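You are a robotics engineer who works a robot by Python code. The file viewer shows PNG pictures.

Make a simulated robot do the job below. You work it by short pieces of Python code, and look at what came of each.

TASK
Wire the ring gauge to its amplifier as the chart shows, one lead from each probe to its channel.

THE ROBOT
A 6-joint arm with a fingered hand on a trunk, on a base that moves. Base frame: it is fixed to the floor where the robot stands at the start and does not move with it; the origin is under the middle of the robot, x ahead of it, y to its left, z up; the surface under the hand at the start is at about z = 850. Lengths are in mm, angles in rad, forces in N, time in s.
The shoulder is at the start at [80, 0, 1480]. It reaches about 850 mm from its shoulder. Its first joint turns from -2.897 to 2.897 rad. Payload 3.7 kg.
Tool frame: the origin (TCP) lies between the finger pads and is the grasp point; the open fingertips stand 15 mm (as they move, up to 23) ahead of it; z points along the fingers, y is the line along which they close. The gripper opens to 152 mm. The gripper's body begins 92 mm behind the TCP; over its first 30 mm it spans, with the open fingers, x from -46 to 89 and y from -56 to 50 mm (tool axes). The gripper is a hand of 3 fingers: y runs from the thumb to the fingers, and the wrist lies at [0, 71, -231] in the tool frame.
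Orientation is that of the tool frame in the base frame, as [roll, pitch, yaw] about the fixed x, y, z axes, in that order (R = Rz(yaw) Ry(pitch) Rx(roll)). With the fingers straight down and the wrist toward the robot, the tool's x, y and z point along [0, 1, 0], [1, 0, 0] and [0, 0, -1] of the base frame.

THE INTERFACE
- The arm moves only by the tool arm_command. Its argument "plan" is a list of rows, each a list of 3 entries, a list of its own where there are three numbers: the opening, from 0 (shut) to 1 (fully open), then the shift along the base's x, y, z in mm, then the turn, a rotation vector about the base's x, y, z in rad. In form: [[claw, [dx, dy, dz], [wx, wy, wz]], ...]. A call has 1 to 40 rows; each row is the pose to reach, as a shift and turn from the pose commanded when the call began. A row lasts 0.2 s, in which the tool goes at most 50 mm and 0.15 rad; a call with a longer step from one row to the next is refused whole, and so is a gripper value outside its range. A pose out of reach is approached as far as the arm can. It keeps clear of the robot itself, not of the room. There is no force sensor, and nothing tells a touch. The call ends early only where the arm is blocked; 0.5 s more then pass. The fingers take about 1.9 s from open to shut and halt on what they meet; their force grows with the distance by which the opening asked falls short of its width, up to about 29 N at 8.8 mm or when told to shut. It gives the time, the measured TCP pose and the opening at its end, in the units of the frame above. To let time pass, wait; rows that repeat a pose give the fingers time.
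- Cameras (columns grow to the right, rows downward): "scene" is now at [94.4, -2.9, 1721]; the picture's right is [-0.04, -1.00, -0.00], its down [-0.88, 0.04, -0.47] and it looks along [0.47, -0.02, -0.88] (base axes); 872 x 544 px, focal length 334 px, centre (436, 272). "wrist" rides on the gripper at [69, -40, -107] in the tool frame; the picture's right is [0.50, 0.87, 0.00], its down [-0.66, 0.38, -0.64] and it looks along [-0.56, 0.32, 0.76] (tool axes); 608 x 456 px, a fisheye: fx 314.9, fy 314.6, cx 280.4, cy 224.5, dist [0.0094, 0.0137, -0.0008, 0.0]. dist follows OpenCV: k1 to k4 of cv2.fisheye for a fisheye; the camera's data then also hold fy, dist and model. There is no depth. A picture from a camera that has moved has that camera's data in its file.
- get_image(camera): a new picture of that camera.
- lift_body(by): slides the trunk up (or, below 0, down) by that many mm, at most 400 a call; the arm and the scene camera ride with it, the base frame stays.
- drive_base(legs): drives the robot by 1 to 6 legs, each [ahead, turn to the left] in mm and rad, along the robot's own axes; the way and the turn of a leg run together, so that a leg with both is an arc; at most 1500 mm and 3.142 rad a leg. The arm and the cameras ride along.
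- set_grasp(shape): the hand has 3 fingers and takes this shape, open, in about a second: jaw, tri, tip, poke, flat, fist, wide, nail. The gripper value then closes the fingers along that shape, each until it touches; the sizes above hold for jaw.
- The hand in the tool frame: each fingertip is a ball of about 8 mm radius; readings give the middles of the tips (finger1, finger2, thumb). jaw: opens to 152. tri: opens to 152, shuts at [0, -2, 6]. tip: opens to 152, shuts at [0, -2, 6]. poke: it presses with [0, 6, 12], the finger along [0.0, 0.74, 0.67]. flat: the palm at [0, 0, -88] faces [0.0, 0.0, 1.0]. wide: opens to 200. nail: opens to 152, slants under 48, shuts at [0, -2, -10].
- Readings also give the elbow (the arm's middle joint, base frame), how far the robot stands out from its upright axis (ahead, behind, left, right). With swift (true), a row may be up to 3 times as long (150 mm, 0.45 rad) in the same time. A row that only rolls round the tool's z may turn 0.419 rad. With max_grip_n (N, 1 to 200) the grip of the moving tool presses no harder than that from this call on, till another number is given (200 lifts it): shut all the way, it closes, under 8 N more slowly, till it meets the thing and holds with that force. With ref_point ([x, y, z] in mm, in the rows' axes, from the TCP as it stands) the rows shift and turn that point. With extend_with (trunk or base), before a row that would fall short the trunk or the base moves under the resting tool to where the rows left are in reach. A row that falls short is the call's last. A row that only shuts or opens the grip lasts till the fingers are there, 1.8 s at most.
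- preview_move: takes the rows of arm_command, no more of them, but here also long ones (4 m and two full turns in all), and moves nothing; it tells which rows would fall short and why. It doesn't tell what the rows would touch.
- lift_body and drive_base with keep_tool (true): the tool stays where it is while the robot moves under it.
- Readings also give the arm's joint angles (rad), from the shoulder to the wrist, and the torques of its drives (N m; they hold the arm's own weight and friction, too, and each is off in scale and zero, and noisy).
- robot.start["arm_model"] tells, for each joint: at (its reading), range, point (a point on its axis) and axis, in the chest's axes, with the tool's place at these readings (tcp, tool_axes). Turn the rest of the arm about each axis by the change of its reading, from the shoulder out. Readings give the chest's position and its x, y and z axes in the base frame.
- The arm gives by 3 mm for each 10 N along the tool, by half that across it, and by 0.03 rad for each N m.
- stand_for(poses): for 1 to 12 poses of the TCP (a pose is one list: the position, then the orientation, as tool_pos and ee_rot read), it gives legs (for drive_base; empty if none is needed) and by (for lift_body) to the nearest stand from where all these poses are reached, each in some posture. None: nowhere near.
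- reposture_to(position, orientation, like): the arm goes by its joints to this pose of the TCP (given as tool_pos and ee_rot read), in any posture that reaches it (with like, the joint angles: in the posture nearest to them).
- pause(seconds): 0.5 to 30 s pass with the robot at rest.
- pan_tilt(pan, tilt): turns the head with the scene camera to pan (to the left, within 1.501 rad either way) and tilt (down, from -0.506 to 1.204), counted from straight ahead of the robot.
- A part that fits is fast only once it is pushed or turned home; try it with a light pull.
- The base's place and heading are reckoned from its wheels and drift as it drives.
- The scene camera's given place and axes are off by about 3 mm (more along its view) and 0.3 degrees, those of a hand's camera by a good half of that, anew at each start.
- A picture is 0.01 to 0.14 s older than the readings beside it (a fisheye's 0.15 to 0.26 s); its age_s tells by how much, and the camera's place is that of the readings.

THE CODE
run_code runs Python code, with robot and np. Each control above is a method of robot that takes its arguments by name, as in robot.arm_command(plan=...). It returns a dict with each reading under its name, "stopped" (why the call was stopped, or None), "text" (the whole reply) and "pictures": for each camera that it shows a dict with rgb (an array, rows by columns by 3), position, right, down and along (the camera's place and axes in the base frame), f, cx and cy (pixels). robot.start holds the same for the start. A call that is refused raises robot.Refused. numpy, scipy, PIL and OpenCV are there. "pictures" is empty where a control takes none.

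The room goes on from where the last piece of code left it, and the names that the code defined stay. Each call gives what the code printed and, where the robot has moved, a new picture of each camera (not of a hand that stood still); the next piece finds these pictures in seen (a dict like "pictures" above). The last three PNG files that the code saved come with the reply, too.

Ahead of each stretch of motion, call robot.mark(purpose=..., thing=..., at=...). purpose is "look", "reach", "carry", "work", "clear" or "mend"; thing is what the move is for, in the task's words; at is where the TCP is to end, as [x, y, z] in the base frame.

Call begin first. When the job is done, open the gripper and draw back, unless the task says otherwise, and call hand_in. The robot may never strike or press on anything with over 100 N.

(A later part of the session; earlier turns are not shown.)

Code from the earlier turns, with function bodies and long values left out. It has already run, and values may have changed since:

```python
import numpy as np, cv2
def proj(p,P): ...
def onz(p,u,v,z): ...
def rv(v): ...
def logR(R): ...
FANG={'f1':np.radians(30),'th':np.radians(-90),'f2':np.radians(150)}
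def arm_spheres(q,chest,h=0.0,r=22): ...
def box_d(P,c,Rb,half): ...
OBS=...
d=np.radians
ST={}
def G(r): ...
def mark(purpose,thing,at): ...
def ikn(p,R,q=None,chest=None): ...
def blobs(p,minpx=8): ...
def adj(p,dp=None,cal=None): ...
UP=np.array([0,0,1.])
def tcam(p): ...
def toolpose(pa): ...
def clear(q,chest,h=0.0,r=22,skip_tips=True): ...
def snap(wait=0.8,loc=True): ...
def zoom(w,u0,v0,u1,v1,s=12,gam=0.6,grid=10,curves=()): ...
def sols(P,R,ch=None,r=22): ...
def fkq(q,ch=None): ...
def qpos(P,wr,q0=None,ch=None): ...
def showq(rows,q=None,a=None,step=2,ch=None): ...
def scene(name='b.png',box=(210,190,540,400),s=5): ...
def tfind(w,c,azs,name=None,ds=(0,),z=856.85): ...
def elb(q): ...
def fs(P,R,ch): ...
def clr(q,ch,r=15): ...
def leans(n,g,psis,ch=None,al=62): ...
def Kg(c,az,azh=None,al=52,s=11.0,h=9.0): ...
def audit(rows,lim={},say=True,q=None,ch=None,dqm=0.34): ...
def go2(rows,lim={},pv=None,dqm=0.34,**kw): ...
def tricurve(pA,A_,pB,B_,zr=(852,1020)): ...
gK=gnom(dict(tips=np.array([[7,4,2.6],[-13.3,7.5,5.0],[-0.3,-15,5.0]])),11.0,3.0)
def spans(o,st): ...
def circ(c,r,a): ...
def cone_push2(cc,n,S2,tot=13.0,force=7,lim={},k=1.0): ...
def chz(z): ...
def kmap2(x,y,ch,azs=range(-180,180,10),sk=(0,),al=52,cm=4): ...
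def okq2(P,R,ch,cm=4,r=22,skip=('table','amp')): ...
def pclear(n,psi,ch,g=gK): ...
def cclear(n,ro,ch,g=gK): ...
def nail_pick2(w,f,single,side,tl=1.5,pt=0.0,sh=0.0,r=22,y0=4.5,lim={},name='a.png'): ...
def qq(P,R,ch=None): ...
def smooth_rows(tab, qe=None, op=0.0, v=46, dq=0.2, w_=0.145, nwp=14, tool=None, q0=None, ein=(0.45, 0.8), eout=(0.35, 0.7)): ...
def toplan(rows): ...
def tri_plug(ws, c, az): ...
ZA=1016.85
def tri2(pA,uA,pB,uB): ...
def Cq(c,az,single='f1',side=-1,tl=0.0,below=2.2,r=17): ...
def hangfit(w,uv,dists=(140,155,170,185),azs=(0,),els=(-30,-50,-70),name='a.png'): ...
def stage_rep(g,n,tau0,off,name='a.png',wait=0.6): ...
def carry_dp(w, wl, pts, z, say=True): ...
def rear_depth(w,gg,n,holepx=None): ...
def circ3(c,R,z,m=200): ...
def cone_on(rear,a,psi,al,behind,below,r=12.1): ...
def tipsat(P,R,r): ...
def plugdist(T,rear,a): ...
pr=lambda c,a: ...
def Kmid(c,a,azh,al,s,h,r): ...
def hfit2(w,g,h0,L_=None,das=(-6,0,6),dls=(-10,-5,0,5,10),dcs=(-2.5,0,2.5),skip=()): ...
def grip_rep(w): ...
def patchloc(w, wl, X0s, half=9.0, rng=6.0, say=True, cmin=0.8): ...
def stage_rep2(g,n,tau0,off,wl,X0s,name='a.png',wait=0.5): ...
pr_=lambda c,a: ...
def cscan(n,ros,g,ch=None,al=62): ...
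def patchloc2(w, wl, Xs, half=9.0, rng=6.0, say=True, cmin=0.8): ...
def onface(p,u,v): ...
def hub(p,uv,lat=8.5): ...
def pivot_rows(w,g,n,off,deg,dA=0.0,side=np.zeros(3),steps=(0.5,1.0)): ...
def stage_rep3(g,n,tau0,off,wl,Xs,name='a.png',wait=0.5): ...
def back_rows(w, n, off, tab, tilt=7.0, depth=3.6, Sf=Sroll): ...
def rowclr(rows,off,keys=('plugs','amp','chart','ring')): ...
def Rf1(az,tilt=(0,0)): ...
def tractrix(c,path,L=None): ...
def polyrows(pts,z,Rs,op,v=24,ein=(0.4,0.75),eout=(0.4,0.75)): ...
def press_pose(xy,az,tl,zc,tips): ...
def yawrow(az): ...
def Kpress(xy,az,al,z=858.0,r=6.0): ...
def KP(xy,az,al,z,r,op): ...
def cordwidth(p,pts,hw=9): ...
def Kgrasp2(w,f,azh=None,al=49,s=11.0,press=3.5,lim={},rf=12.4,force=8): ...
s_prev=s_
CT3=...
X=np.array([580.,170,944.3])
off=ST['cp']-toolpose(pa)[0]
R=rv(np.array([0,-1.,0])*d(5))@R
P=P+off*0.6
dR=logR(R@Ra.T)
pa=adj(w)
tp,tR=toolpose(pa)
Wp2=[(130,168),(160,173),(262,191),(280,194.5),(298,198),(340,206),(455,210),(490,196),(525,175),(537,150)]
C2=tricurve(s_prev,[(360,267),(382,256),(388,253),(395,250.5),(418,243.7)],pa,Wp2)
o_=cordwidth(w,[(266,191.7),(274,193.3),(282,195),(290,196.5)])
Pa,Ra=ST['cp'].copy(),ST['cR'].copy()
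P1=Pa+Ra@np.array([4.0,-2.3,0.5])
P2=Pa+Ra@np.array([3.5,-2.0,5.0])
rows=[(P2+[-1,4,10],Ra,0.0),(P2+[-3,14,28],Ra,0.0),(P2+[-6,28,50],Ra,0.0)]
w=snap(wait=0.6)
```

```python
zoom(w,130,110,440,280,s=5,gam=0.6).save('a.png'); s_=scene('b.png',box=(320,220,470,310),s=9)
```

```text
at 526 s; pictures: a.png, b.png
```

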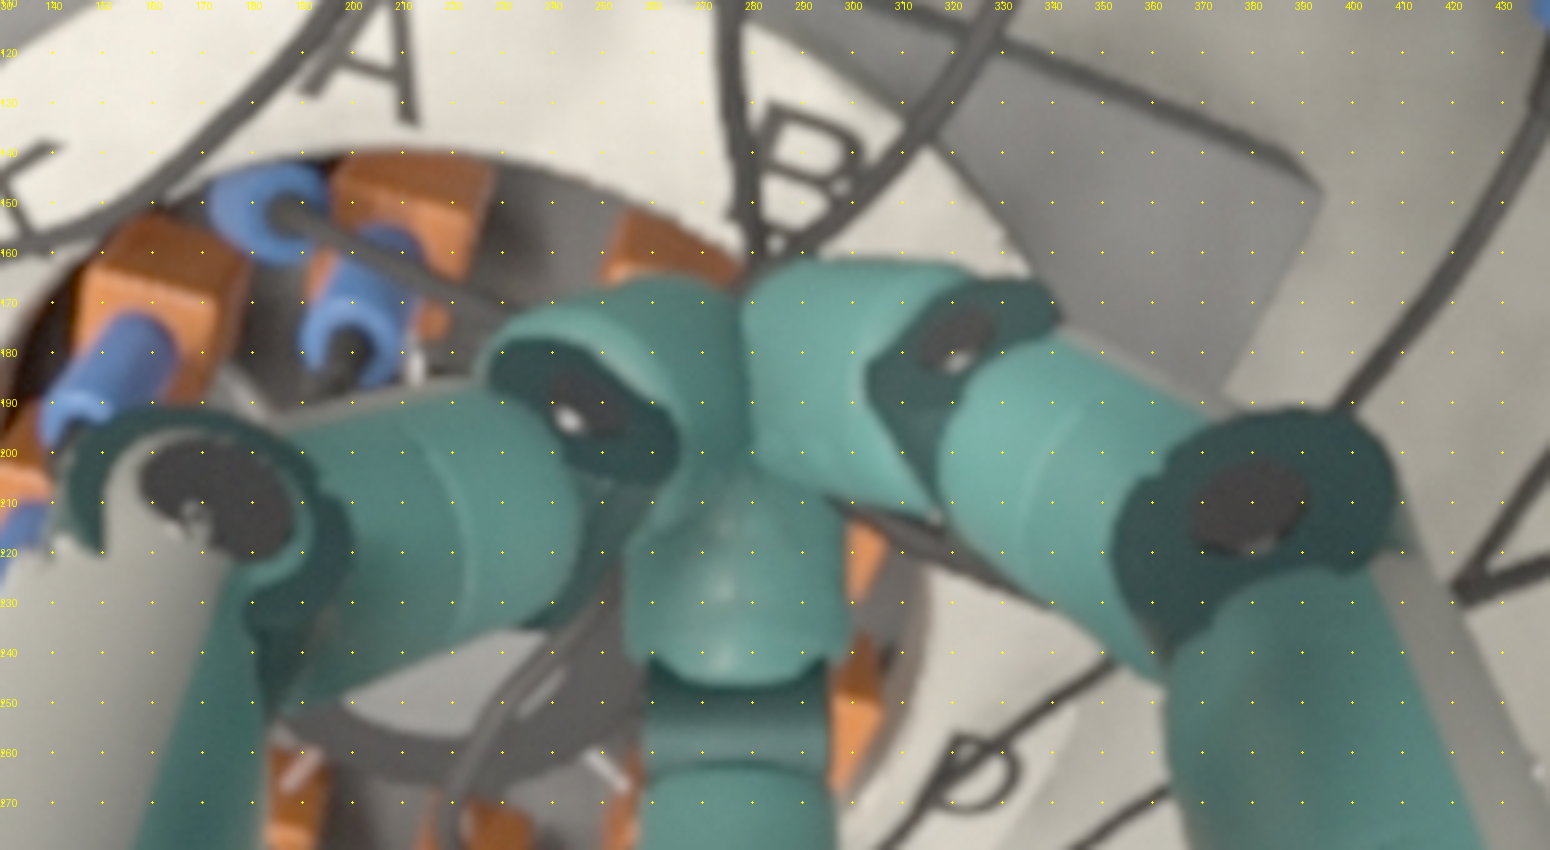

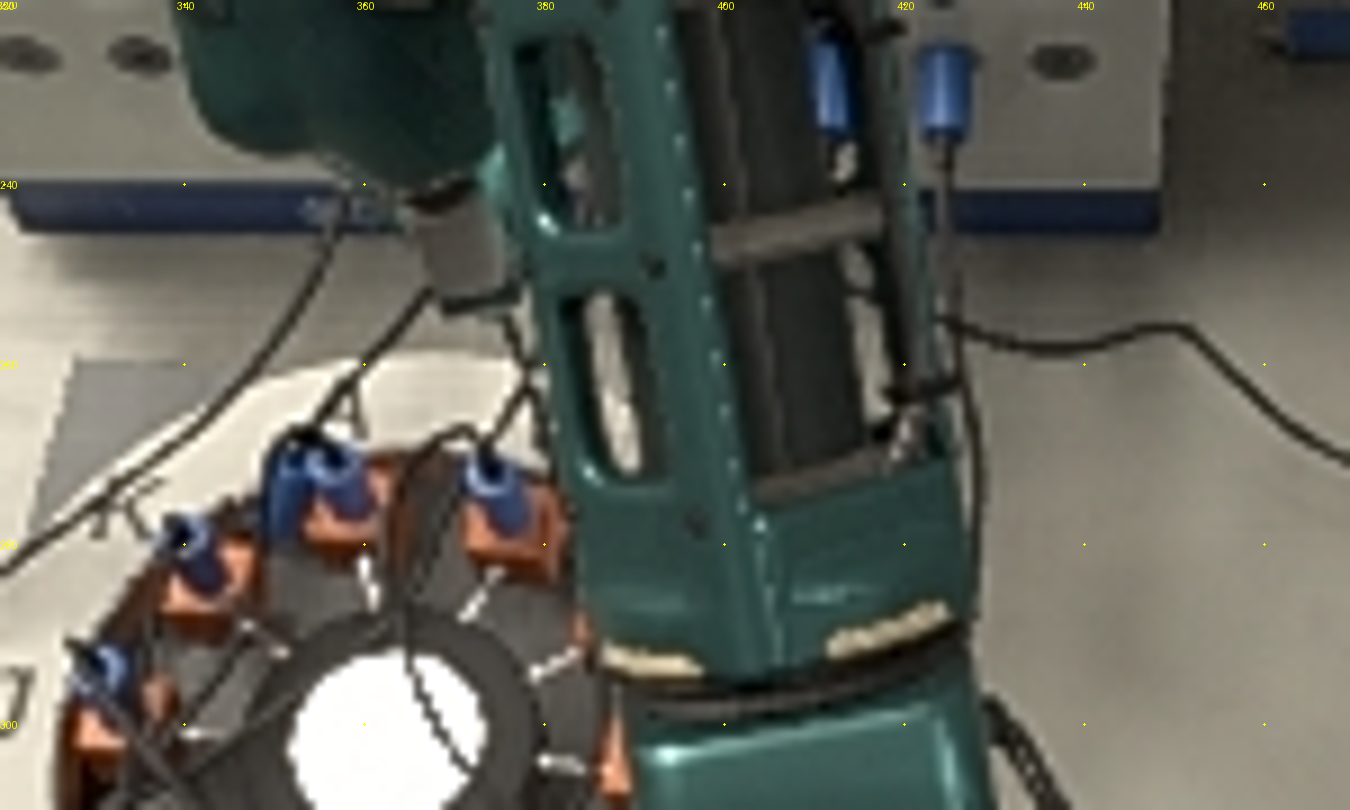

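```python
def kmapA(x,y,azs=range(-100,130,10),al=50,ch=None):
    ch=ST['chest'] if ch is None else ch; ok=[]
    for az in azs:
        P,R=Kg((x,y,ZA),az,az,al)
        for q,m in sols(P,R,ch):
            c=clear(q,ch,ST['h'],r=22); S_=arm_spheres(q,ch,ST['h'],22); dd=box_d(S_[:,:3],*OBS['amp'])-S_[:,3]; dd[[17,22,27,18,23,28]]=99
            if elb(q)>0.02 and q[4]>-1.96 and abs(q[3])<2 and dd.min()>3 and min(c['chart'][0],c['plugs'][0])>10: ok.append(az); break
    return spans(ok,10)
for x,y in ((700,120),(700,180),(700,240),(740,90),(740,150),(740,220),(780,100),(780,170)): print((x,y),kmapA(x,y))
for P in ((575,225,1060),(600,200,1150),(680,130,1160),(740,90,1150),(740,70,1110),(690,50,1050)):
    o=[]
    for q5 in (-1.95,-1.7):
        q=qpos(P,np.array([0.5,q5,2.4])); R=fkq(q)[1]; o.append((np.round(q,2).tolist(),np.round(R[:,2],2).tolist(),np.round(R@np.array([-0.5,-0.87,0]),2).tolist(),clr(q,ST['chest'],8)))
    print(P,o)
```

```text
(700, 120) -100..20
(700, 180) -90..30
(700, 240) -80..40
(740, 90) -90..30
(740, 150) -90..30 60..60
(740, 220) -80..60
(780, 100) -80..40
(780, 170) -70..40
(575, 225, 1060) [([-0.27, 0.54, 1.94, 0.5, -1.95, 2.4], [0.12, -0.1, -0.99], [-0.2, 0.98, -0.12], {}), ([-0.24, 0.36, 2.16, 0.5, -1.7, 2.4], [0.33, 0.03, -0.94], [-0.08, 1.0, -0.0], {})]
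(600, 200, 1150) [([-0.21, 0.59, 2.2, 0.5, -1.95, 2.4], [0.4, -0.05, -0.91], [-0.1, 0.99, -0.1], {}), ([-0.18, 0.43, 2.34, 0.5, -1.7, 2.4], [0.56, 0.04, -0.83], [-0.02, 1.0, 0.03], {})]
(680, 130, 1160) [([-0.05, 0.89, 1.64, 0.5, -1.95, 2.4], [0.14, -0.12, -0.98], [0.03, 1.0, -0.12], {}), ([-0.03, 0.66, 1.99, 0.5, -1.7, 2.4], [0.45, -0.05, -0.89], [0.13, 0.99, 0.02], {})]
Traceback (most recent call last):
  File "code449", line 13, in <module>
    q=qpos(P,np.array([0.5,q5,2.4])); R=fkq(q)[1]; o.append((np.round(q,2).tolist(),np.round(R[:,2],2).tolist(),np.round(R@np.array([-0.5,-0.87,0]),2).tolist(),clr(q,ST['chest'],8)))
  File "code127", line 8, in qpos
    s_=least_squares(lambda x:fkq(np.r_[x,wr],ch)[0]-P,x0,bounds=(QR[:3,0]+[0,0,0.2],QR[:3,1]-0.03)); assert s_.cost<2,('unreachable',P,s_.fun); return np.r_[s_.x,wr]
                                                                                                             ^^^^^^^^^
AssertionError: ('unreachable', array([ 740.,   90., 1150.]), array([-40.71,  -0.46,  15.91]))
at 526 s; pictures: none, as the robot has not moved
```

```python
qa=ikn(ST['cp'],ST['cR']); print(qa,ST['cp'])
tab=[(0.15,(578,210,1025),0.6,-1.78,2.3),(0.45,(580,210,1120),0.52,-1.8,2.42),(0.62,(615,200,1160),0.45,-1.7,2.5),(0.82,(695,185,1163),0.4,-1.6,2.6),(1.0,(752,178,1150),0.35,-1.55,2.68)]
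rows=smooth_rows(tab,op=0.0,v=40,ein=(0.25,0.45,0.7),eout=(0.2,0.4,0.65))
showq(rows,a=np.array([-0.5,-0.87,0]),step=3)
mark('mend','fallen plug to the amplifier top',rows[-1][0]); go2(rows,max_grip_n=9); w=snap(wait=1.2); print([(np.round(c_),a_) for c_,a_ in blobs(adj(w),25)])
```

```text
[-0.14  0.41  1.82  0.62 -1.76  2.26] [581.78 197.66 990.59]
0 [580. 202. 998.] [-0.16  0.41  1.86  0.62 -1.77  2.27] z [ 0.1  0.  -1. ] az 101 el -1
3 [ 579.  210. 1077.] [-0.2   0.41  2.17  0.56 -1.79  2.36] z [ 0.3  0.  -0.9] az 97 el -1
6 [ 626.  197. 1161.] [-0.18  0.52  2.24  0.44 -1.68  2.52] z [ 0.5  0.  -0.9] az 84 el 5
9 [ 721.  181. 1160.] [-0.13  0.8   1.7   0.38 -1.57  2.64] z [ 0.3  0.  -0.9] az 72 el 7
12 [ 751.  178. 1151.] [-0.12  0.99  1.31  0.35 -1.55  2.68] z [ 0.1  0.  -1. ] az 68 el 3
13 [ 752.  178. 1150.] [-0.12  1.    1.28  0.35 -1.55  2.68] z [ 0.1  0.  -1. ] az 67 el 2
rows 14 q end [-0.12  1.    1.28  0.35 -1.55  2.68] q5 -1.80..-1.55 q6 2.27..2.68 elbow 0.79 {}
[(array([471.,   9.]), np.int32(62)), (array([260., 123.]), np.int32(90)), (array([327., 247.]), np.int32(93)), (array([298., 249.]), np.int32(49)), (array([312., 308.]), np.int32(53)), (array([170., 385.]), np.int32(281))]
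at 530 s; pictures: scene, wrist
```

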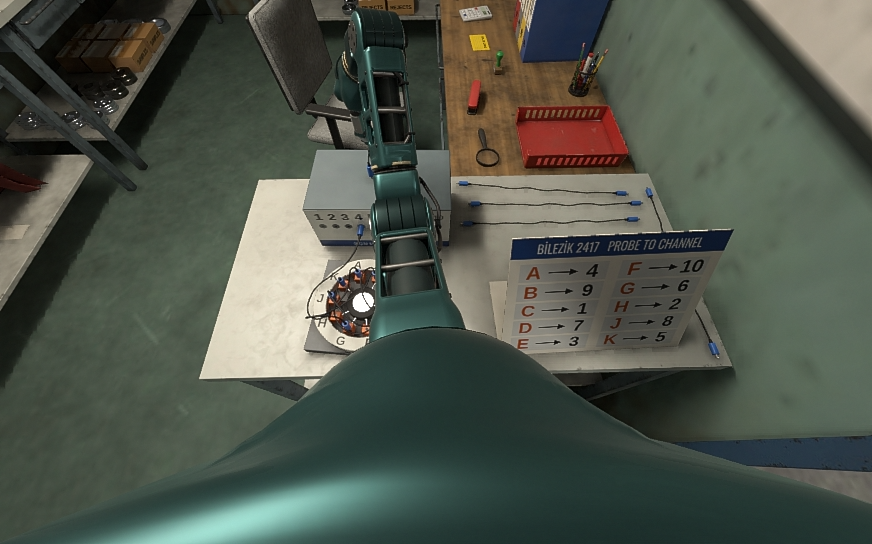

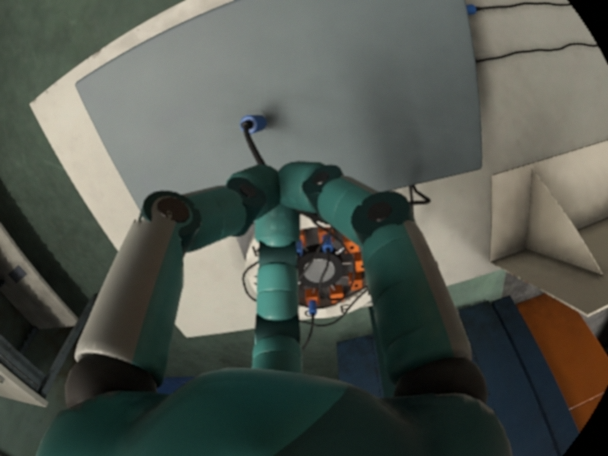

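```python
s_=scene('b.png',box=(330,130,430,210),s=8); pa=adj(w); print(tri2(pa,(254,123.5),s_,(370.5,171)),ST['cp'])
fp=hangfit(w,(254,123.5),dists=(215,230,245),azs=(0,120,-120),els=(-70,-88))
```

```text
(array([ 762.71,  202.23, 1031.11]), np.float64(3.471734563306677)) [ 752.  178. 1150.]
44.8 [ 763.58  203.03 1035.26] az -141 el -72 0.52
43.4 [ 764.39  202.26 1038.97] az -142 el -73 0.49
40.8 [ 764.99  201.7  1041.84] az -143 el -74 0.54
at 530 s; pictures: b.png, a.png
```

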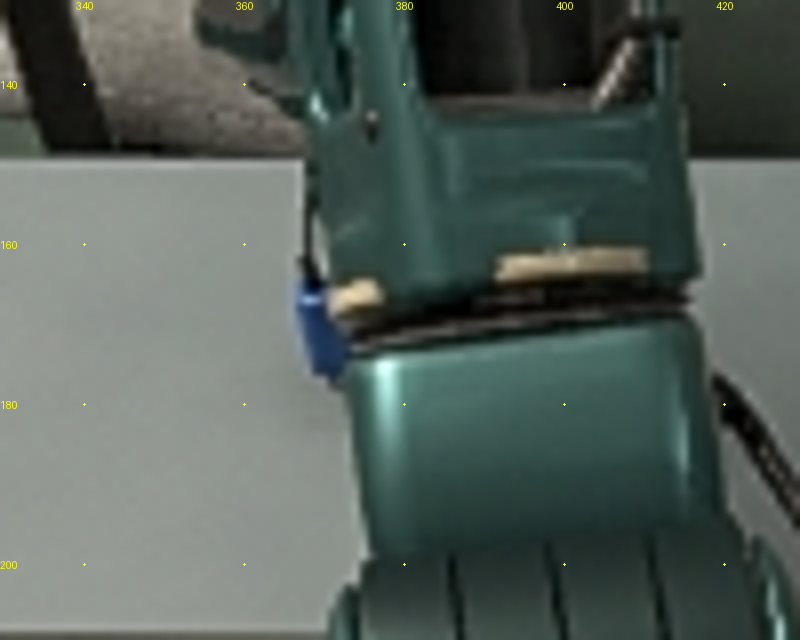

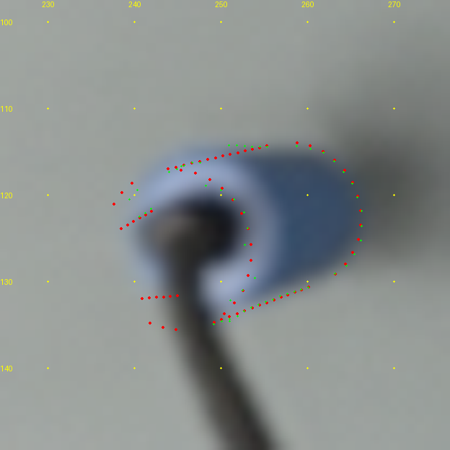

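```python
tab=[(0.18,(726,172,1149),0.3,-1.5,2.72),(0.42,(698,165,1126),0.22,-1.45,2.78),(0.65,(670,158,1088),0.16,-1.4,2.84),(0.86,(650,153,1050),0.12,-1.35,2.88),(1.0,(641,150,1031),0.1,-1.3,2.9)]
rows=smooth_rows(tab,op=0.0,v=26,ein=(0.4,0.8),eout=(0.4,0.7))
showq(rows,a=np.array([-0.5,-0.87,0]),step=3); go2(rows,{'amp':-2},max_grip_n=9); w=snap(wait=0.8); pa=adj(w); print([(np.round(onz(pa,*c_,ZA)),a_,np.round(c_)) for c_,a_ in blobs(pa,25)])
s_=scene('b.png',box=(300,130,540,300),s=5)
```

```text
0 [ 749.  177. 1150.] [-0.12  0.96  1.35  0.35 -1.55  2.68] z [ 0.2  0.  -1. ] az 67 el 4
3 [ 708.  168. 1137.] [-0.13  0.66  1.85  0.25 -1.47  2.76] z [ 0.4  0.  -0.9] az 62 el 11
6 [ 664.  157. 1078.] [-0.15  0.45  1.99  0.15 -1.39  2.85] z [ 0.4 -0.  -0.9] az 55 el 12
9 [ 641.  150. 1031.] [-0.15  0.33  2.    0.1  -1.3   2.9 ] z [ 0.3 -0.  -0.9] az 51 el 12
rows 10 q end [-0.15  0.33  2.    0.1  -1.3   2.9 ] q5 -1.55..-1.30 q6 2.68..2.90 elbow 0.71 {'amp': (12, 22, 9)}
[(array([ 731.,  193., 1017.]), np.int32(816), array([121., 106.])), (array([ 645.,   87., 1017.]), np.int32(675), array([392., 103.])), (array([ 736.,  202., 1017.]), np.int32(124), array([108., 110.])), (array([ 646.,  108., 1017.]), np.int32(597), array([351., 127.])), (array([ 630.,  102., 1017.]), np.int32(225), array([383., 150.])), (array([ 654.,  147., 1017.]), np.int32(101), array([271., 163.])), (array([ 592.,  161., 1017.]), np.int32(217), array([324., 274.])), (array([ 522.,  196., 1017.]), np.int32(90), array([339., 373.]))]
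at 532 s; pictures: scene, wrist, b.png
```

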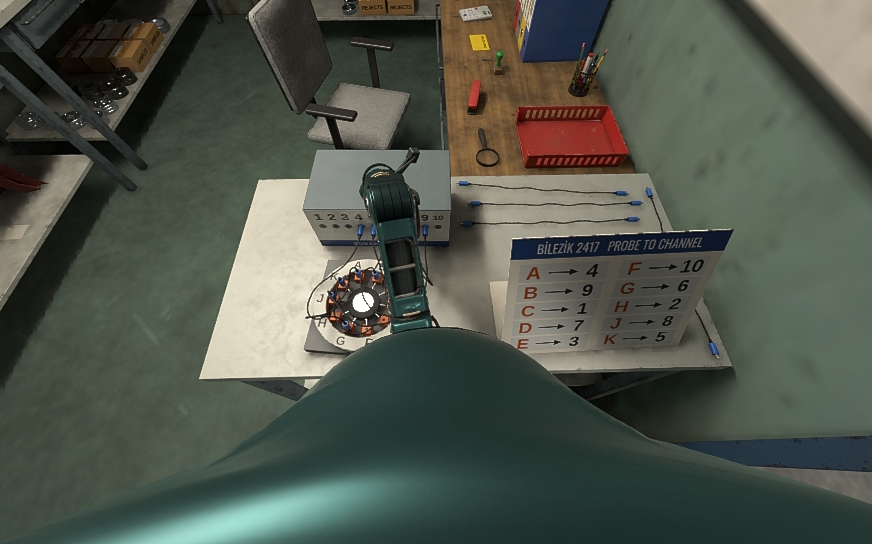

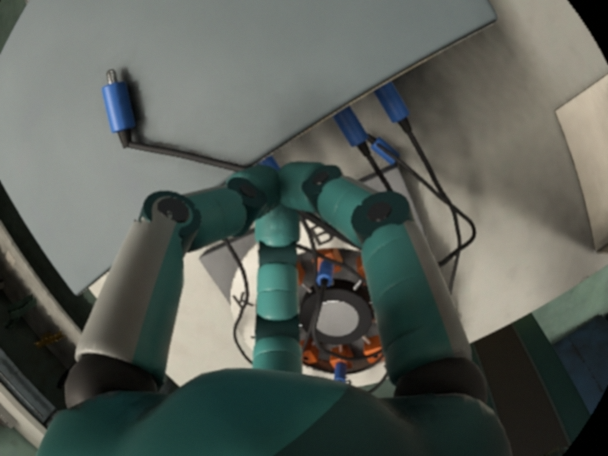

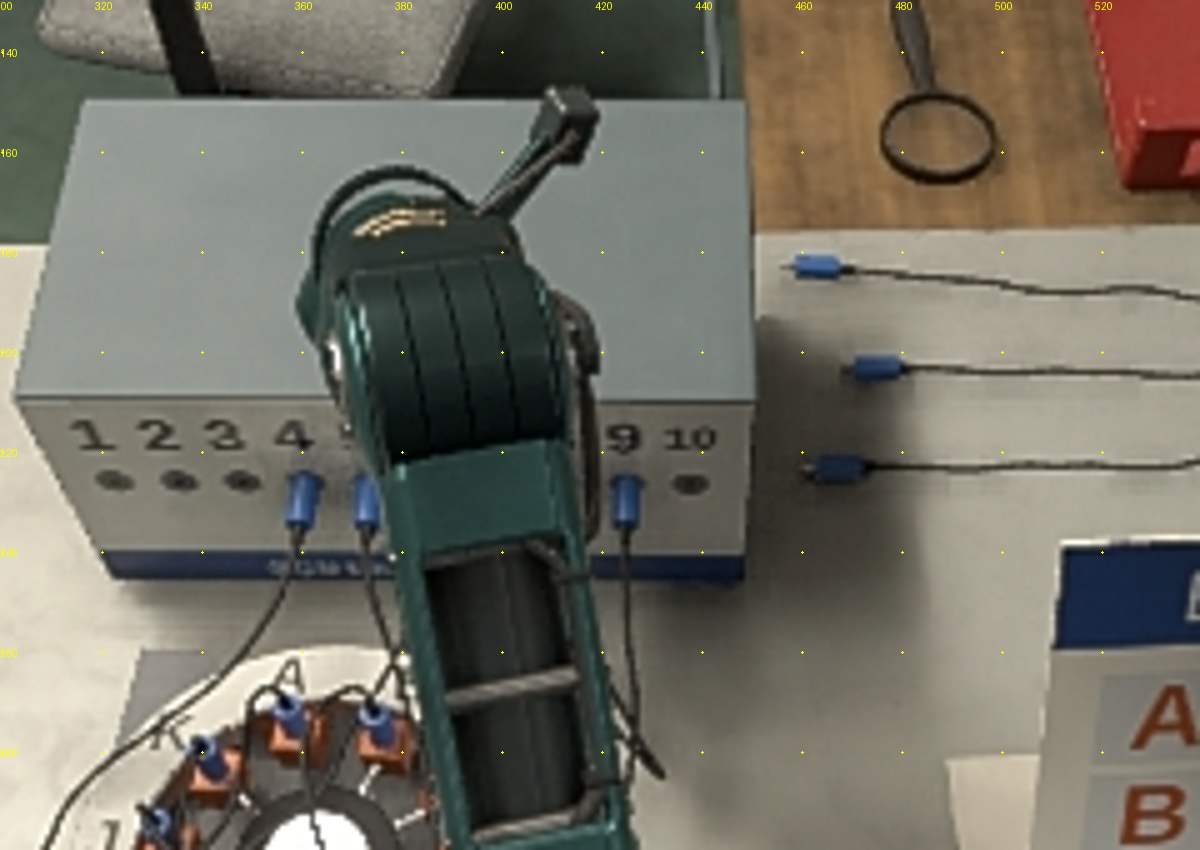

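```python
print(onz(pa,384,152,856.85),onz(pa,372,139,856.85),onz(pa,397,163,856.85)); zoom(w,320,80,500,290,s=5,gam=0.7).save('a.png')
tab=[(0.08,(660,150,1075),0.12,-1.33,2.88),(0.2,(680,120,1140),0.2,-1.4,2.8),(0.38,(640,10,1165),0.25,-1.5,2.65),(0.6,(615,-75,1185),0.2,-1.6,2.55),(0.85,(612,-88,1215),0.2,-1.62,2.55),(1.0,(606,-78,1228),0.2,-1.62,2.55)]
rows=smooth_rows(tab,op=0.0,v=36,ein=(0.3,0.6),eout=(0.2,0.35,0.6),nwp=20)
showq(rows,a=np.array([-0.5,-0.87,0]),step=2); audit(rows)
for P in ((575,-45,1215),(560,-20,1185),(570,10,1160),(640,50,1150),(722,70,1145)):
    o=[]
    for q5 in (-1.9,-1.65,-1.4):
        try: q=qpos(P,np.array([0.2,q5,2.6])); o.append(np.round(q,2).tolist())
        except AssertionError: o.append('-')
    print(P,o)
```

```text
[596.67 103.74 856.85] [613.36 106.26 856.85] [580.77  99.04 856.85]
0 [ 645.  150. 1040.] [-0.15  0.34  2.    0.1  -1.31  2.9 ] z [ 0.4 -0.  -0.9] az 51 el 12
2 [ 666.  148. 1092.] [-0.14  0.43  2.04  0.14 -1.35  2.87] z [ 0.4 -0.  -0.9] az 54 el 15
4 [ 678.  109. 1144.] [-0.04  0.5   2.11  0.21 -1.41  2.78] z [ 0.5 -0.  -0.9] az 56 el 16
6 [ 654.   45. 1159.] [ 0.08  0.46  2.24  0.24 -1.47  2.69] z [ 0.6 -0.1 -0.8] az 54 el 14
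8 [ 631.  -20. 1171.] [ 0.2   0.46  2.31  0.24 -1.53  2.61] z [ 0.5 -0.3 -0.8] az 49 el 11
10 [ 614.  -81. 1194.] [ 0.3   0.51  2.33  0.2  -1.61  2.55] z [ 0.5 -0.4 -0.8] az 44 el 7
12 [ 609.  -83. 1224.] [ 0.3   0.54  2.4   0.2  -1.62  2.55] z [ 0.6 -0.4 -0.7] az 44 el 9
13 [ 606.  -78. 1228.] [ 0.29  0.53  2.43  0.2  -1.62  2.55] z [ 0.6 -0.4 -0.7] az 45 el 9
rows 14 q end [ 0.29  0.53  2.43  0.2  -1.62  2.55] q5 -1.62..-1.31 q6 2.55..2.90 elbow 0.73 {'amp': (19, 17, 0)}
(575, -45, 1215) [[0.24, 0.58, 2.49, 0.2, -1.9, 2.6], '-', '-']
(560, -20, 1185) [[0.19, 0.49, 2.53, 0.2, -1.9, 2.6], '-', '-']
(570, 10, 1160) [[0.12, 0.48, 2.45, 0.2, -1.9, 2.6], [0.13, 0.33, 2.54, 0.2, -1.65, 2.6], '-']
(640, 50, 1150) [[0.02, 0.69, 2.01, 0.2, -1.9, 2.6], [0.03, 0.51, 2.22, 0.2, -1.65, 2.6], [0.04, 0.37, 2.31, 0.2, -1.4, 2.6]]
(722, 70, 1145) ['-', [-0.01, 0.84, 1.62, 0.2, -1.65, 2.6], [-0.0, 0.63, 1.89, 0.2, -1.4, 2.6]]
at 532 s; pictures: a.png
```

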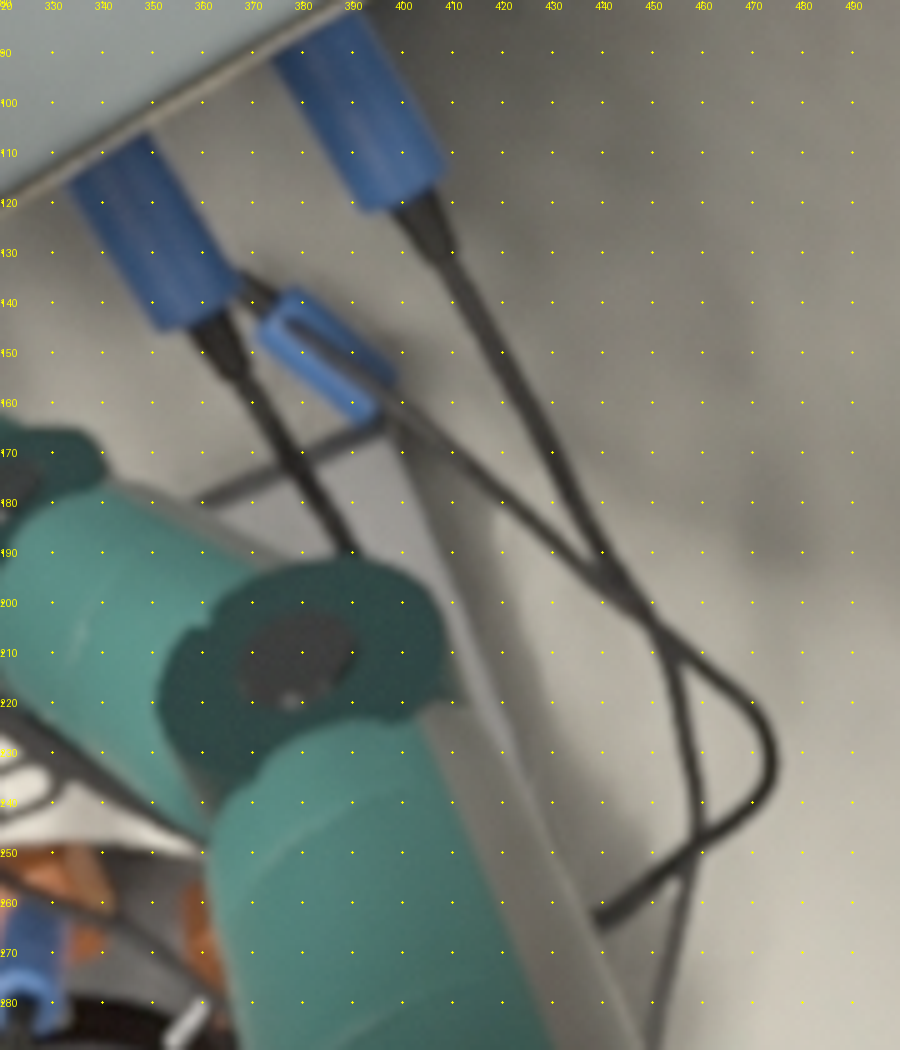

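```python
tab=[(0.08,(655,147,1070),0.12,-1.35,2.88),(0.2,(668,115,1128),0.18,-1.45,2.8),(0.38,(645,20,1150),0.22,-1.55,2.68),(0.62,(618,-75,1175),0.2,-1.65,2.58),(0.85,(612,-90,1208),0.2,-1.7,2.56),(1.0,(606,-80,1224),0.2,-1.75,2.56)]
rows=smooth_rows(tab,op=0.0,v=32,ein=(0.3,0.6),eout=(0.2,0.35,0.6),nwp=20)
mark('mend','second plug out from under the channel cords',rows[-1][0]); go2(rows,max_grip_n=9); w=snap(wait=1.5); pa=adj(w)
print([(np.round(onz(pa,*c_,865)),a_,np.round(c_)) for c_,a_ in blobs(pa,25)])
s_=scene('b.png',box=(380,130,580,330),s=6)
```

```text
rows 15 q end [ 0.29  0.61  2.37  0.2  -1.75  2.56] q5 -1.75..-1.31 q6 2.56..2.90 elbow 0.73 {'amp': (19, 17, 0)}
[(array([ 706., -511.,  865.]), np.int32(57), array([423.,  14.])), (array([870., -50., 865.]), np.int32(75), array([181., 122.])), (array([790., -75., 865.]), np.int32(90), array([221., 139.])), (array([ 333., -569.,  865.]), np.int32(60), array([569., 138.])), (array([653., 111., 865.]), np.int32(138), array([202., 276.])), (array([652., 148., 865.]), np.int32(95), array([189., 291.])), (array([541., 235., 865.]), np.int32(28), array([203., 366.]))]
at 538 s; pictures: scene, wrist, b.png
```

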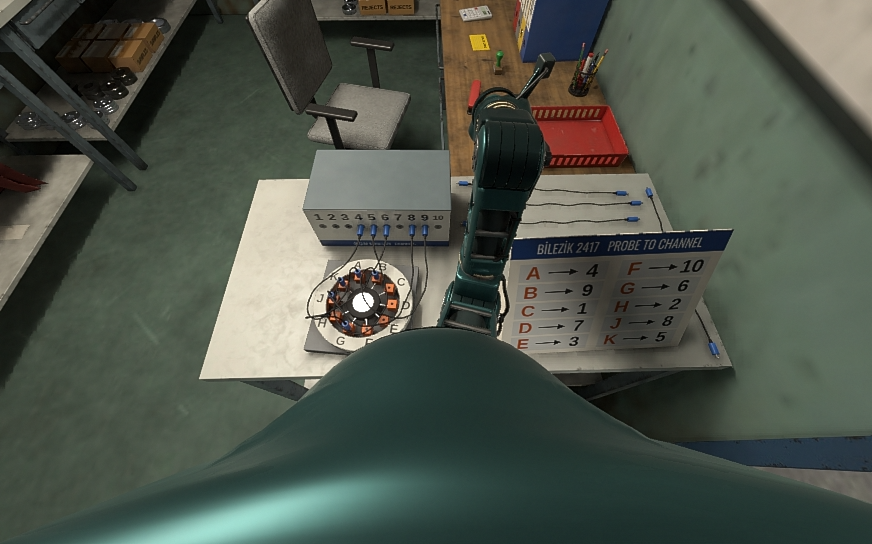

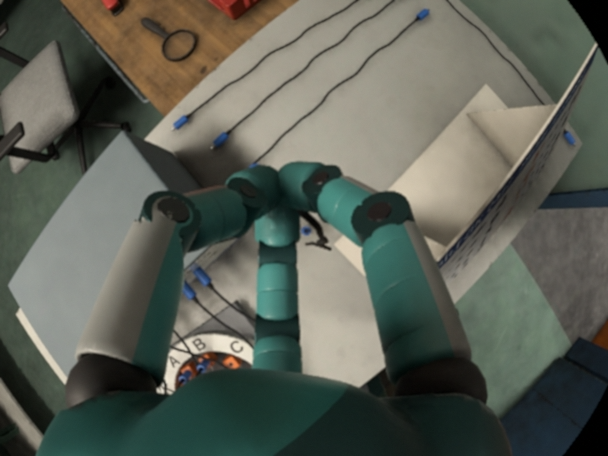

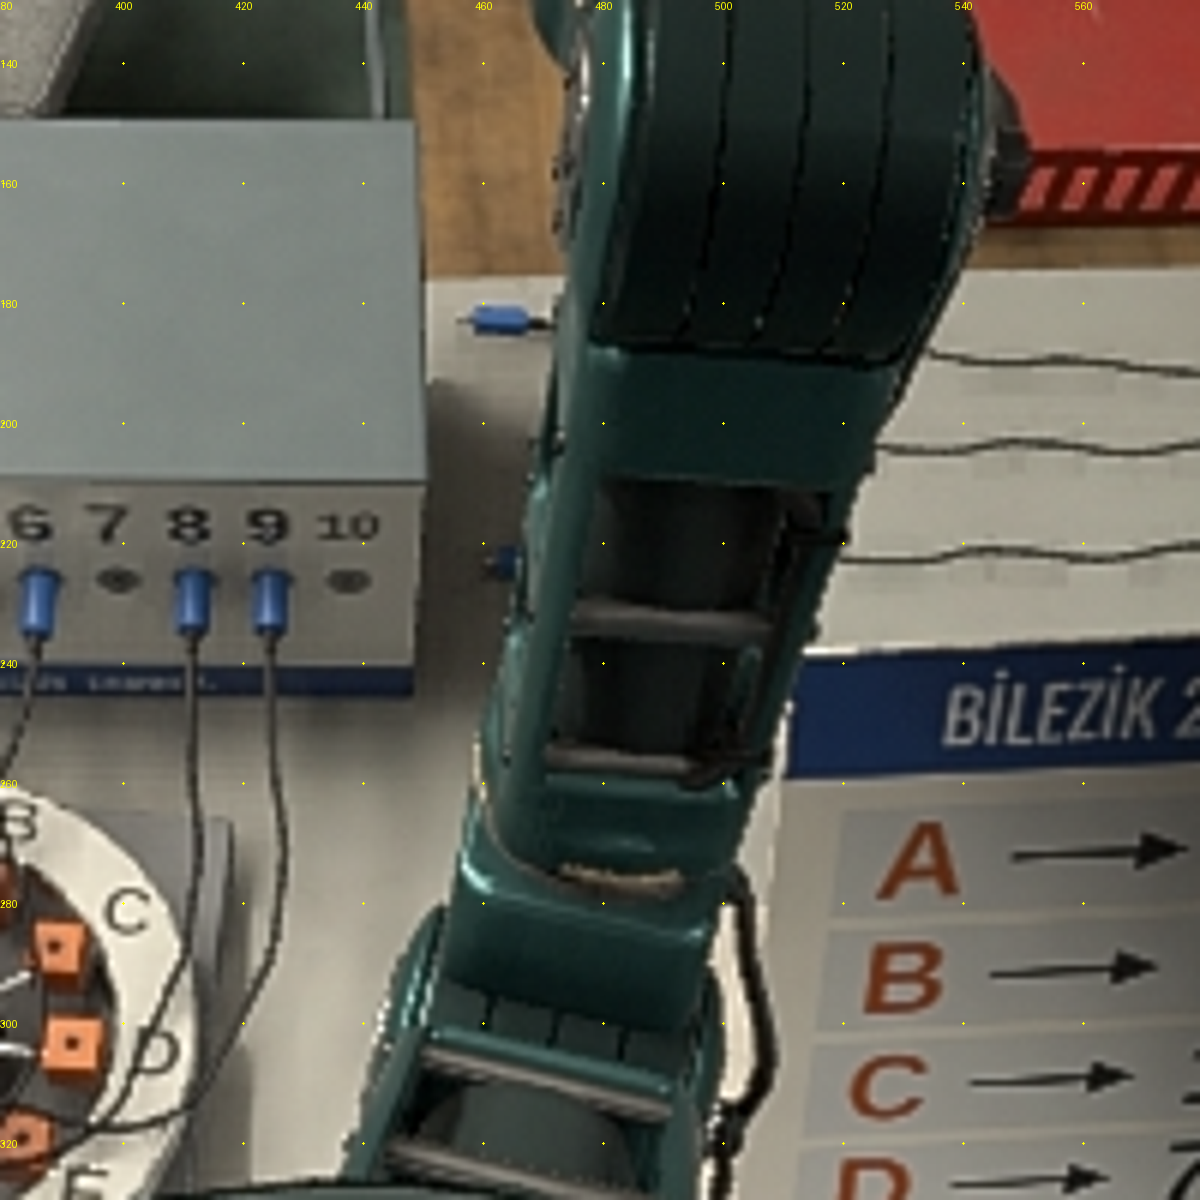

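```python
zoom(w,270,190,350,270,s=10,gam=0.7).save('a.png'); print([np.round(onz(pa,306,231,z_)) for z_ in (860,880,900)],pa['position'])
```

```text
[array([584., -65., 860.]), array([585., -66., 880.]), array([585., -67., 900.])] [ 591.31  -86.19 1358.91]
at 538 s; pictures: a.png
```

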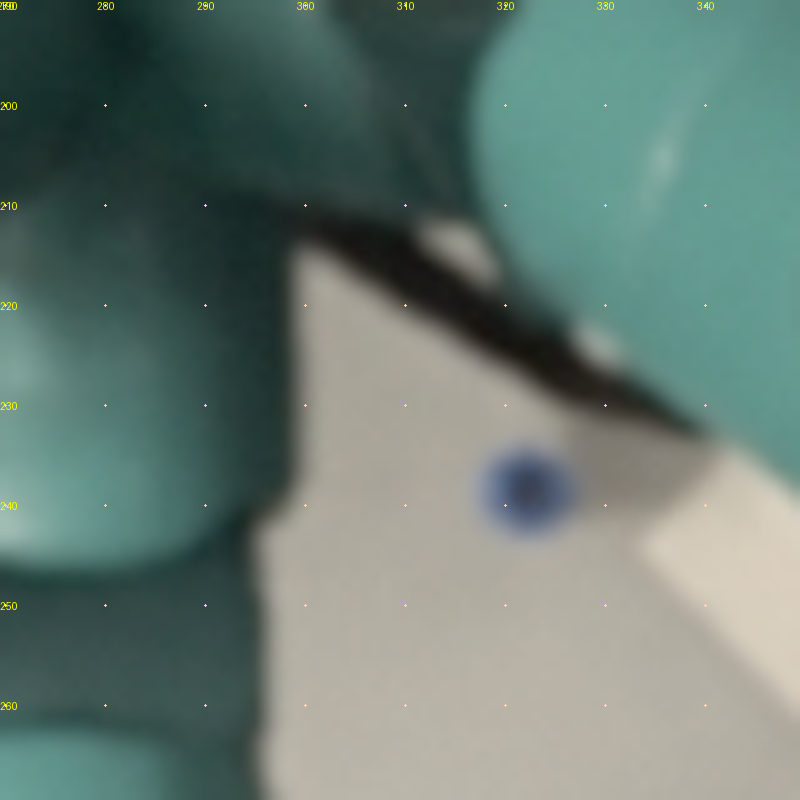

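```python
tab=[(0.25,(632,-100,1220),0.2,-1.72,2.56),(0.45,(636,-100,1200),0.2,-1.72,2.56),(0.72,(606,-62,1184),0.2,-1.78,2.58),(1.0,(578,-18,1160),0.2,-1.82,2.6)]
rows=smooth_rows(tab,op=0.0,v=15,ein=(0.4,0.7),eout=(0.5,0.8),nwp=16)
mark('mend','second plug laid in the free lane',rows[-1][0]); go2(rows,max_grip_n=9); w=snap(wait=0.8); pa=adj(w)
print([(np.round(onz(pa,*c_,857)),a_,np.round(c_)) for c_,a_ in blobs(pa,15) if 100<c_[1]<300])
```

```text
rows 13 q end [ 0.19  0.47  2.43  0.2  -1.82  2.6 ] q5 -1.82..-1.72 q6 2.56..2.60 elbow 0.85 {}
[(array([ 325., -578.,  857.]), np.int32(60), array([594., 105.])), (array([636., -10., 857.]), np.int32(76), array([258., 152.])), (array([558., -89., 857.]), np.int32(143), array([337., 157.])), (array([668., 102., 857.]), np.int32(24), array([186., 188.])), (array([676., 306., 857.]), np.int32(68), array([104., 266.]))]
at 543 s; pictures: scene, wrist
```

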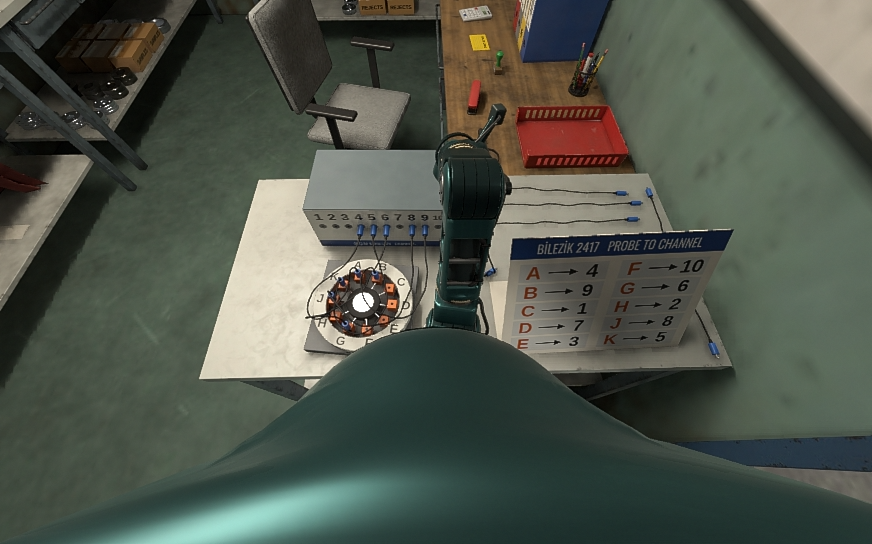

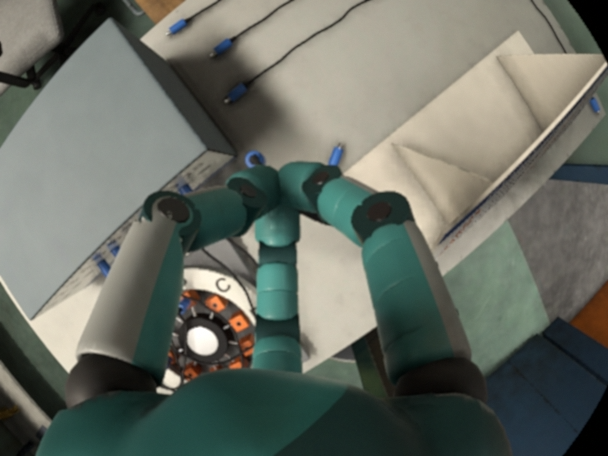

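```python
tab=[(0.2,(632,35,1159),0.2,-1.72,2.65),(0.42,(704,76,1154),0.2,-1.55,2.72),(0.5,(702,76,1146),0.19,-1.55,2.73),(0.62,(675,71,1132),0.17,-1.52,2.76),(0.76,(642,65,1098),0.14,-1.48,2.8),(0.9,(612,59,1056),0.11,-1.42,2.86),(1.0,(598,56,1032),0.1,-1.38,2.9)]
rows=smooth_rows(tab,op=0.0,v=24,ein=(0.3,0.6),eout=(0.4,0.7),nwp=28)
mark('mend','first plug laid on the amplifier top',rows[-1][0]); go2(rows,max_grip_n=9); w=snap(wait=0.8); pa=adj(w)
print([(np.round(onz(pa,*c_,ZA)),np.round(onz(pa,*c_,857)),a_,np.round(c_)) for c_,a_ in blobs(pa,40) if c_[1]<300])
s_=scene('b.png',box=(340,150,560,320),s=5)
```

```text
rows 16 q end [ 0.04  0.22  2.18  0.1  -1.38  2.9 ] q5 -1.81..-1.38 q6 2.60..2.90 elbow 0.60 {}
[(array([ 652.,   -4., 1017.]), array([705., -12., 857.]), np.int32(341), array([276.,  17.])), (array([ 700.,   76., 1017.]), array([808., 158., 857.]), np.int32(737), array([117.,  94.])), (array([ 628.,   50., 1017.]), array([654., 104., 857.]), np.int32(332), array([241., 140.])), (array([ 630.,   71., 1017.]), array([657., 149., 857.]), np.int32(338), array([214., 171.])), (array([ 630.,   77., 1017.]), array([658., 160., 857.]), np.int32(64), array([207., 177.])), (array([ 570.,  117., 1017.]), array([529., 247., 857.]), np.int32(149), array([250., 297.]))]
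at 547 s; pictures: scene, wrist, b.png
```

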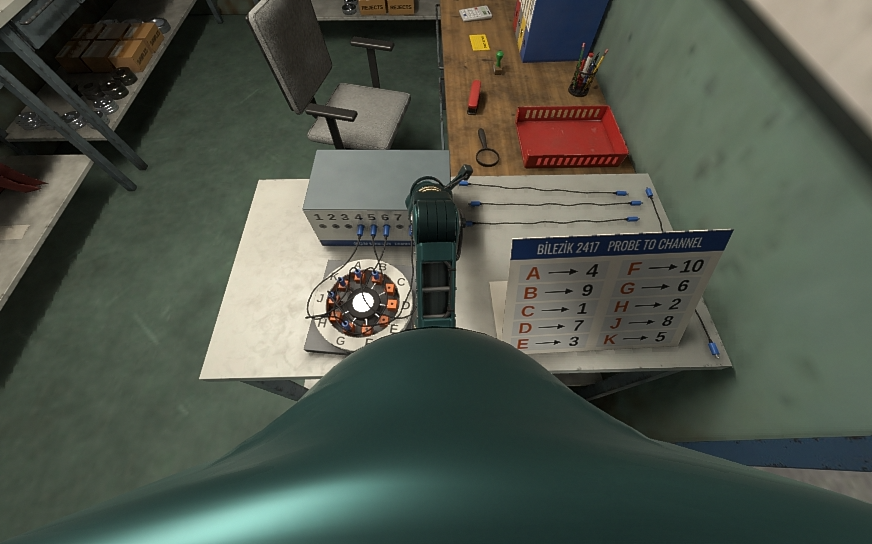

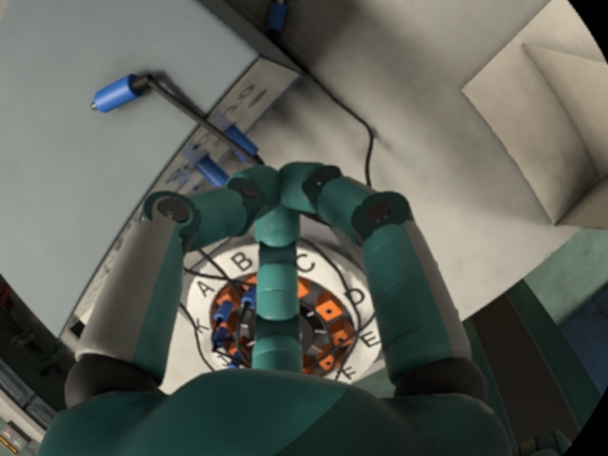

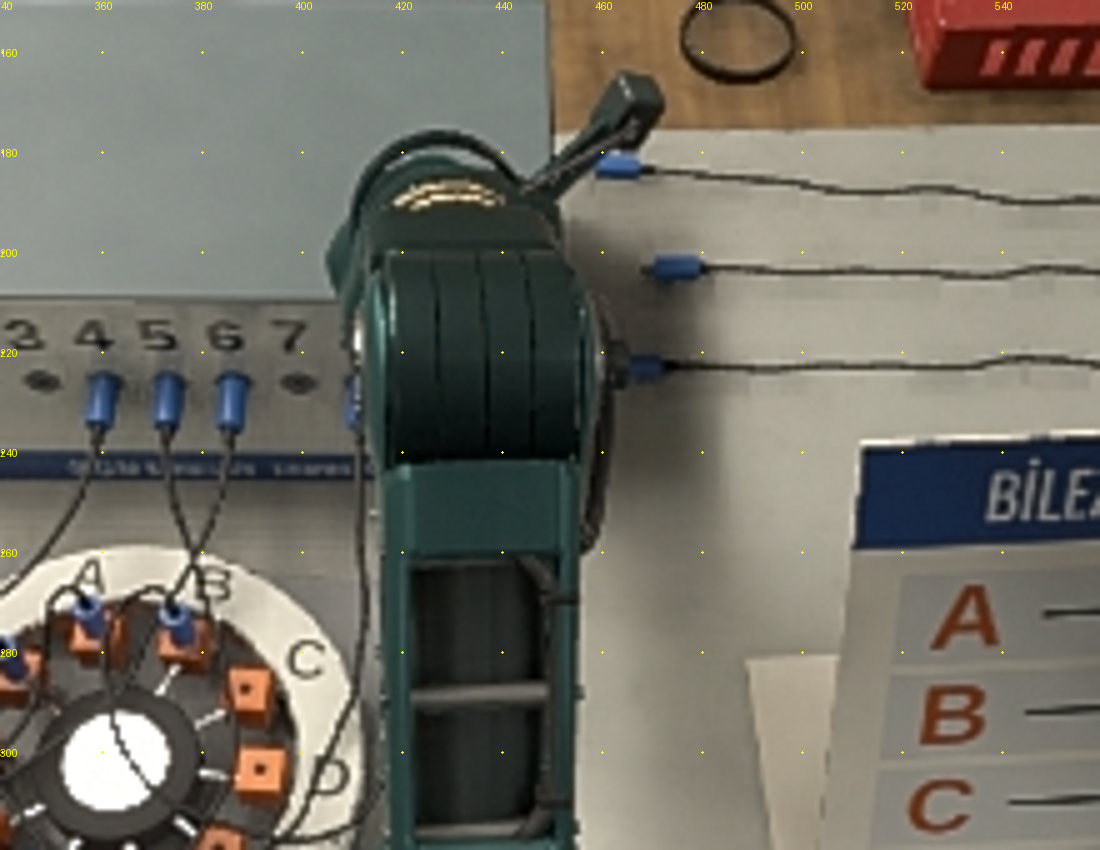

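```python
L_=[]; f=tfind(w,(700,76),(55,70,85),L_,ds=(-3,0,3),z=ZA); print(f); f2=tfind(w,(705,-12),(-30,-10,10,30),L_,ds=(-5,0,5)); print(f2)
Pa,Ra=ST['cp'].copy(),ST['cR'].copy()
rows=[(Pa+[-1,5,-4],Ra,0.0),(Pa+[-4,15,-12],Ra,0.0),(Pa+[-7,22,-18],Ra,0.0),(Pa+[-7,22,-18],Ra,G(12))]
go2(rows,max_grip_n=9); w=snap(wait=0.8); pa=adj(w); grip_rep(w)
print([(np.round(onz(pa,*c_,ZA)),np.round(onz(pa,*c_,857)),a_,np.round(c_)) for c_,a_ in blobs(pa,40) if c_[1]<300])
```

```text
{'c': array([ 699.8 ,   74.99, 1016.85]), 'a': array([ 0.58,  0.82, -0.  ]), 'n': 71, 'inl': 64.99663691175769, 'rms': 0.35, 'az': 54.80717069398767, 'sd': array([0.2, 0.4])}
{'c': array([706.61, -10.87, 856.85]), 'a': array([ 0.63, -0.78,  0.  ]), 'n': 38, 'inl': 22.283970540928113, 'rms': 0.56, 'az': -50.951046900081685, 'sd': array([0.4, 1.6])}
rows 4 q end [-0.03  0.17  2.17  0.04 -1.32  2.95] q5 -1.37..-1.32 q6 2.91..2.95 elbow 0.55 {}
gap 10.7 r [11.32 12.39 11.7 ] z [5.  5.6 5.8] half 10.38
[(array([ 686.,   74., 1017.]), array([798., 138., 857.]), np.int32(1098), array([125.,  63.])), (array([ 624.,   56., 1017.]), array([658.,  96., 857.]), np.int32(372), array([246., 111.])), (array([ 628.,   61., 1017.]), array([665., 109., 857.]), np.int32(58), array([231., 117.])), (array([ 626.,   78., 1017.]), array([662., 146., 857.]), np.int32(629), array([211., 148.])), (array([ 569.,  120., 1017.]), array([531., 244., 857.]), np.int32(114), array([252., 289.]))]
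at 549 s; pictures: scene, wrist
```

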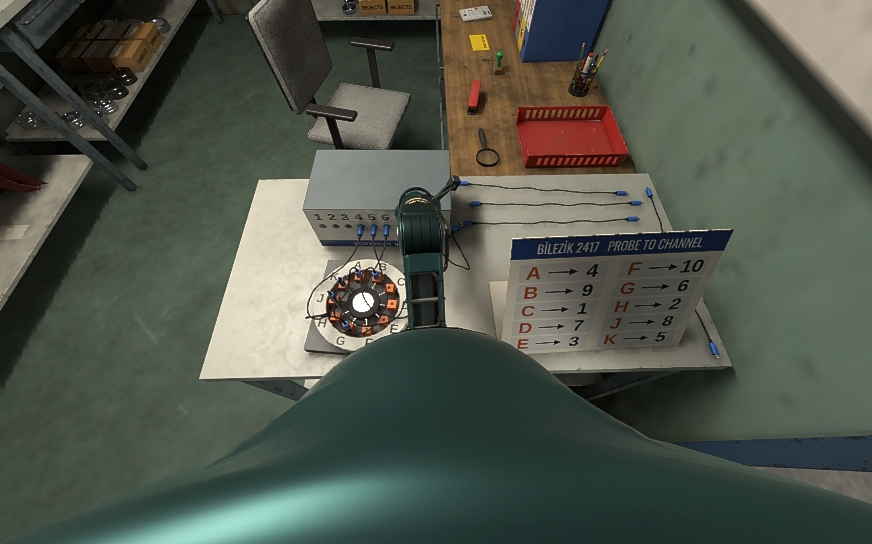

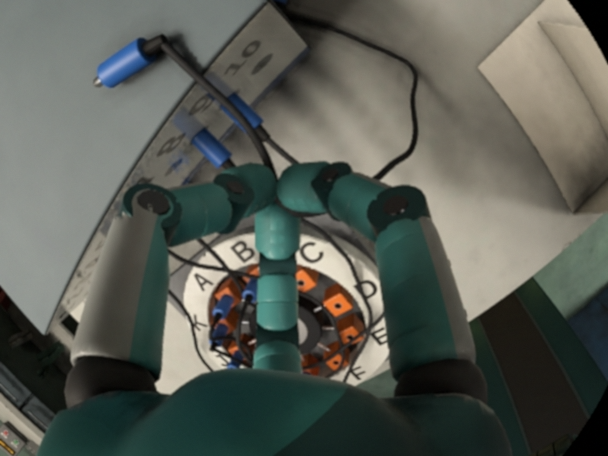

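```python
L_=[]; f=tfind(w,(686,74),(45,55,65),L_,ds=(-3,0,3),z=ZA); print(f)
for dz in (0,45,92):
    ch=ST['chest']+[0,0,dz]
    for azh in (25,35,45,55):
        print(dz,azh,[[np.round(q,2).tolist() for q,m in sols(*Kg(f['c'],f['az'],azh,al),ch)] for al in (50,)])
leans('F',gK,(-96,-85,-70),ST['chest']+[0,0,92])
```

```text
{'c': array([ 685.75,   73.93, 1016.85]), 'a': array([ 0.5 ,  0.87, -0.  ]), 'n': 68, 'inl': 60.657471148424214, 'rms': 0.39, 'az': 60.14164621868847, 'sd': array([0.1, 0.4])}
0 25 [[]]
0 35 [[]]
0 45 [[]]
0 55 [[]]
45 25 [[[0.27, 0.49, 1.46, 0.8, -1.94, 0.35]]]
45 35 [[]]
45 45 [[]]
45 55 [[]]
92 25 [[[0.27, 0.46, 1.32, 0.76, -1.82, 0.23]]]
92 35 [[[0.3, 0.56, 1.16, 0.74, -1.9, 0.03]]]
92 45 [[[0.31, 0.67, 0.95, 0.68, -1.95, -0.19]]]
92 55 [[[0.31, 0.83, 0.64, 0.59, -1.93, -0.43]]]
-96 [ 0.16 -0.29  1.76  1.14 -1.01  2.34] {'ring': (1, 17)} || [-0.03 -0.31  1.93  0.81 -0.93  2.63] {'ring': (16, 17)}
-85 [ 0.19 -0.19  1.68  1.15 -1.21  2.26] {'ring': (1, 17)} || [ 0.03 -0.23  1.87  0.91 -1.13  2.46] {'ring': (16, 17)}
-70 [ 0.17 -0.05  1.54  1.16 -1.44  2.17] {'ring': (1, 17)} || [ 0.05 -0.11  1.76  0.98 -1.36  2.29] {'ring': (17, 17), 'plugs': (24, 22)}
at 549 s; pictures: none, as the robot has not moved
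```

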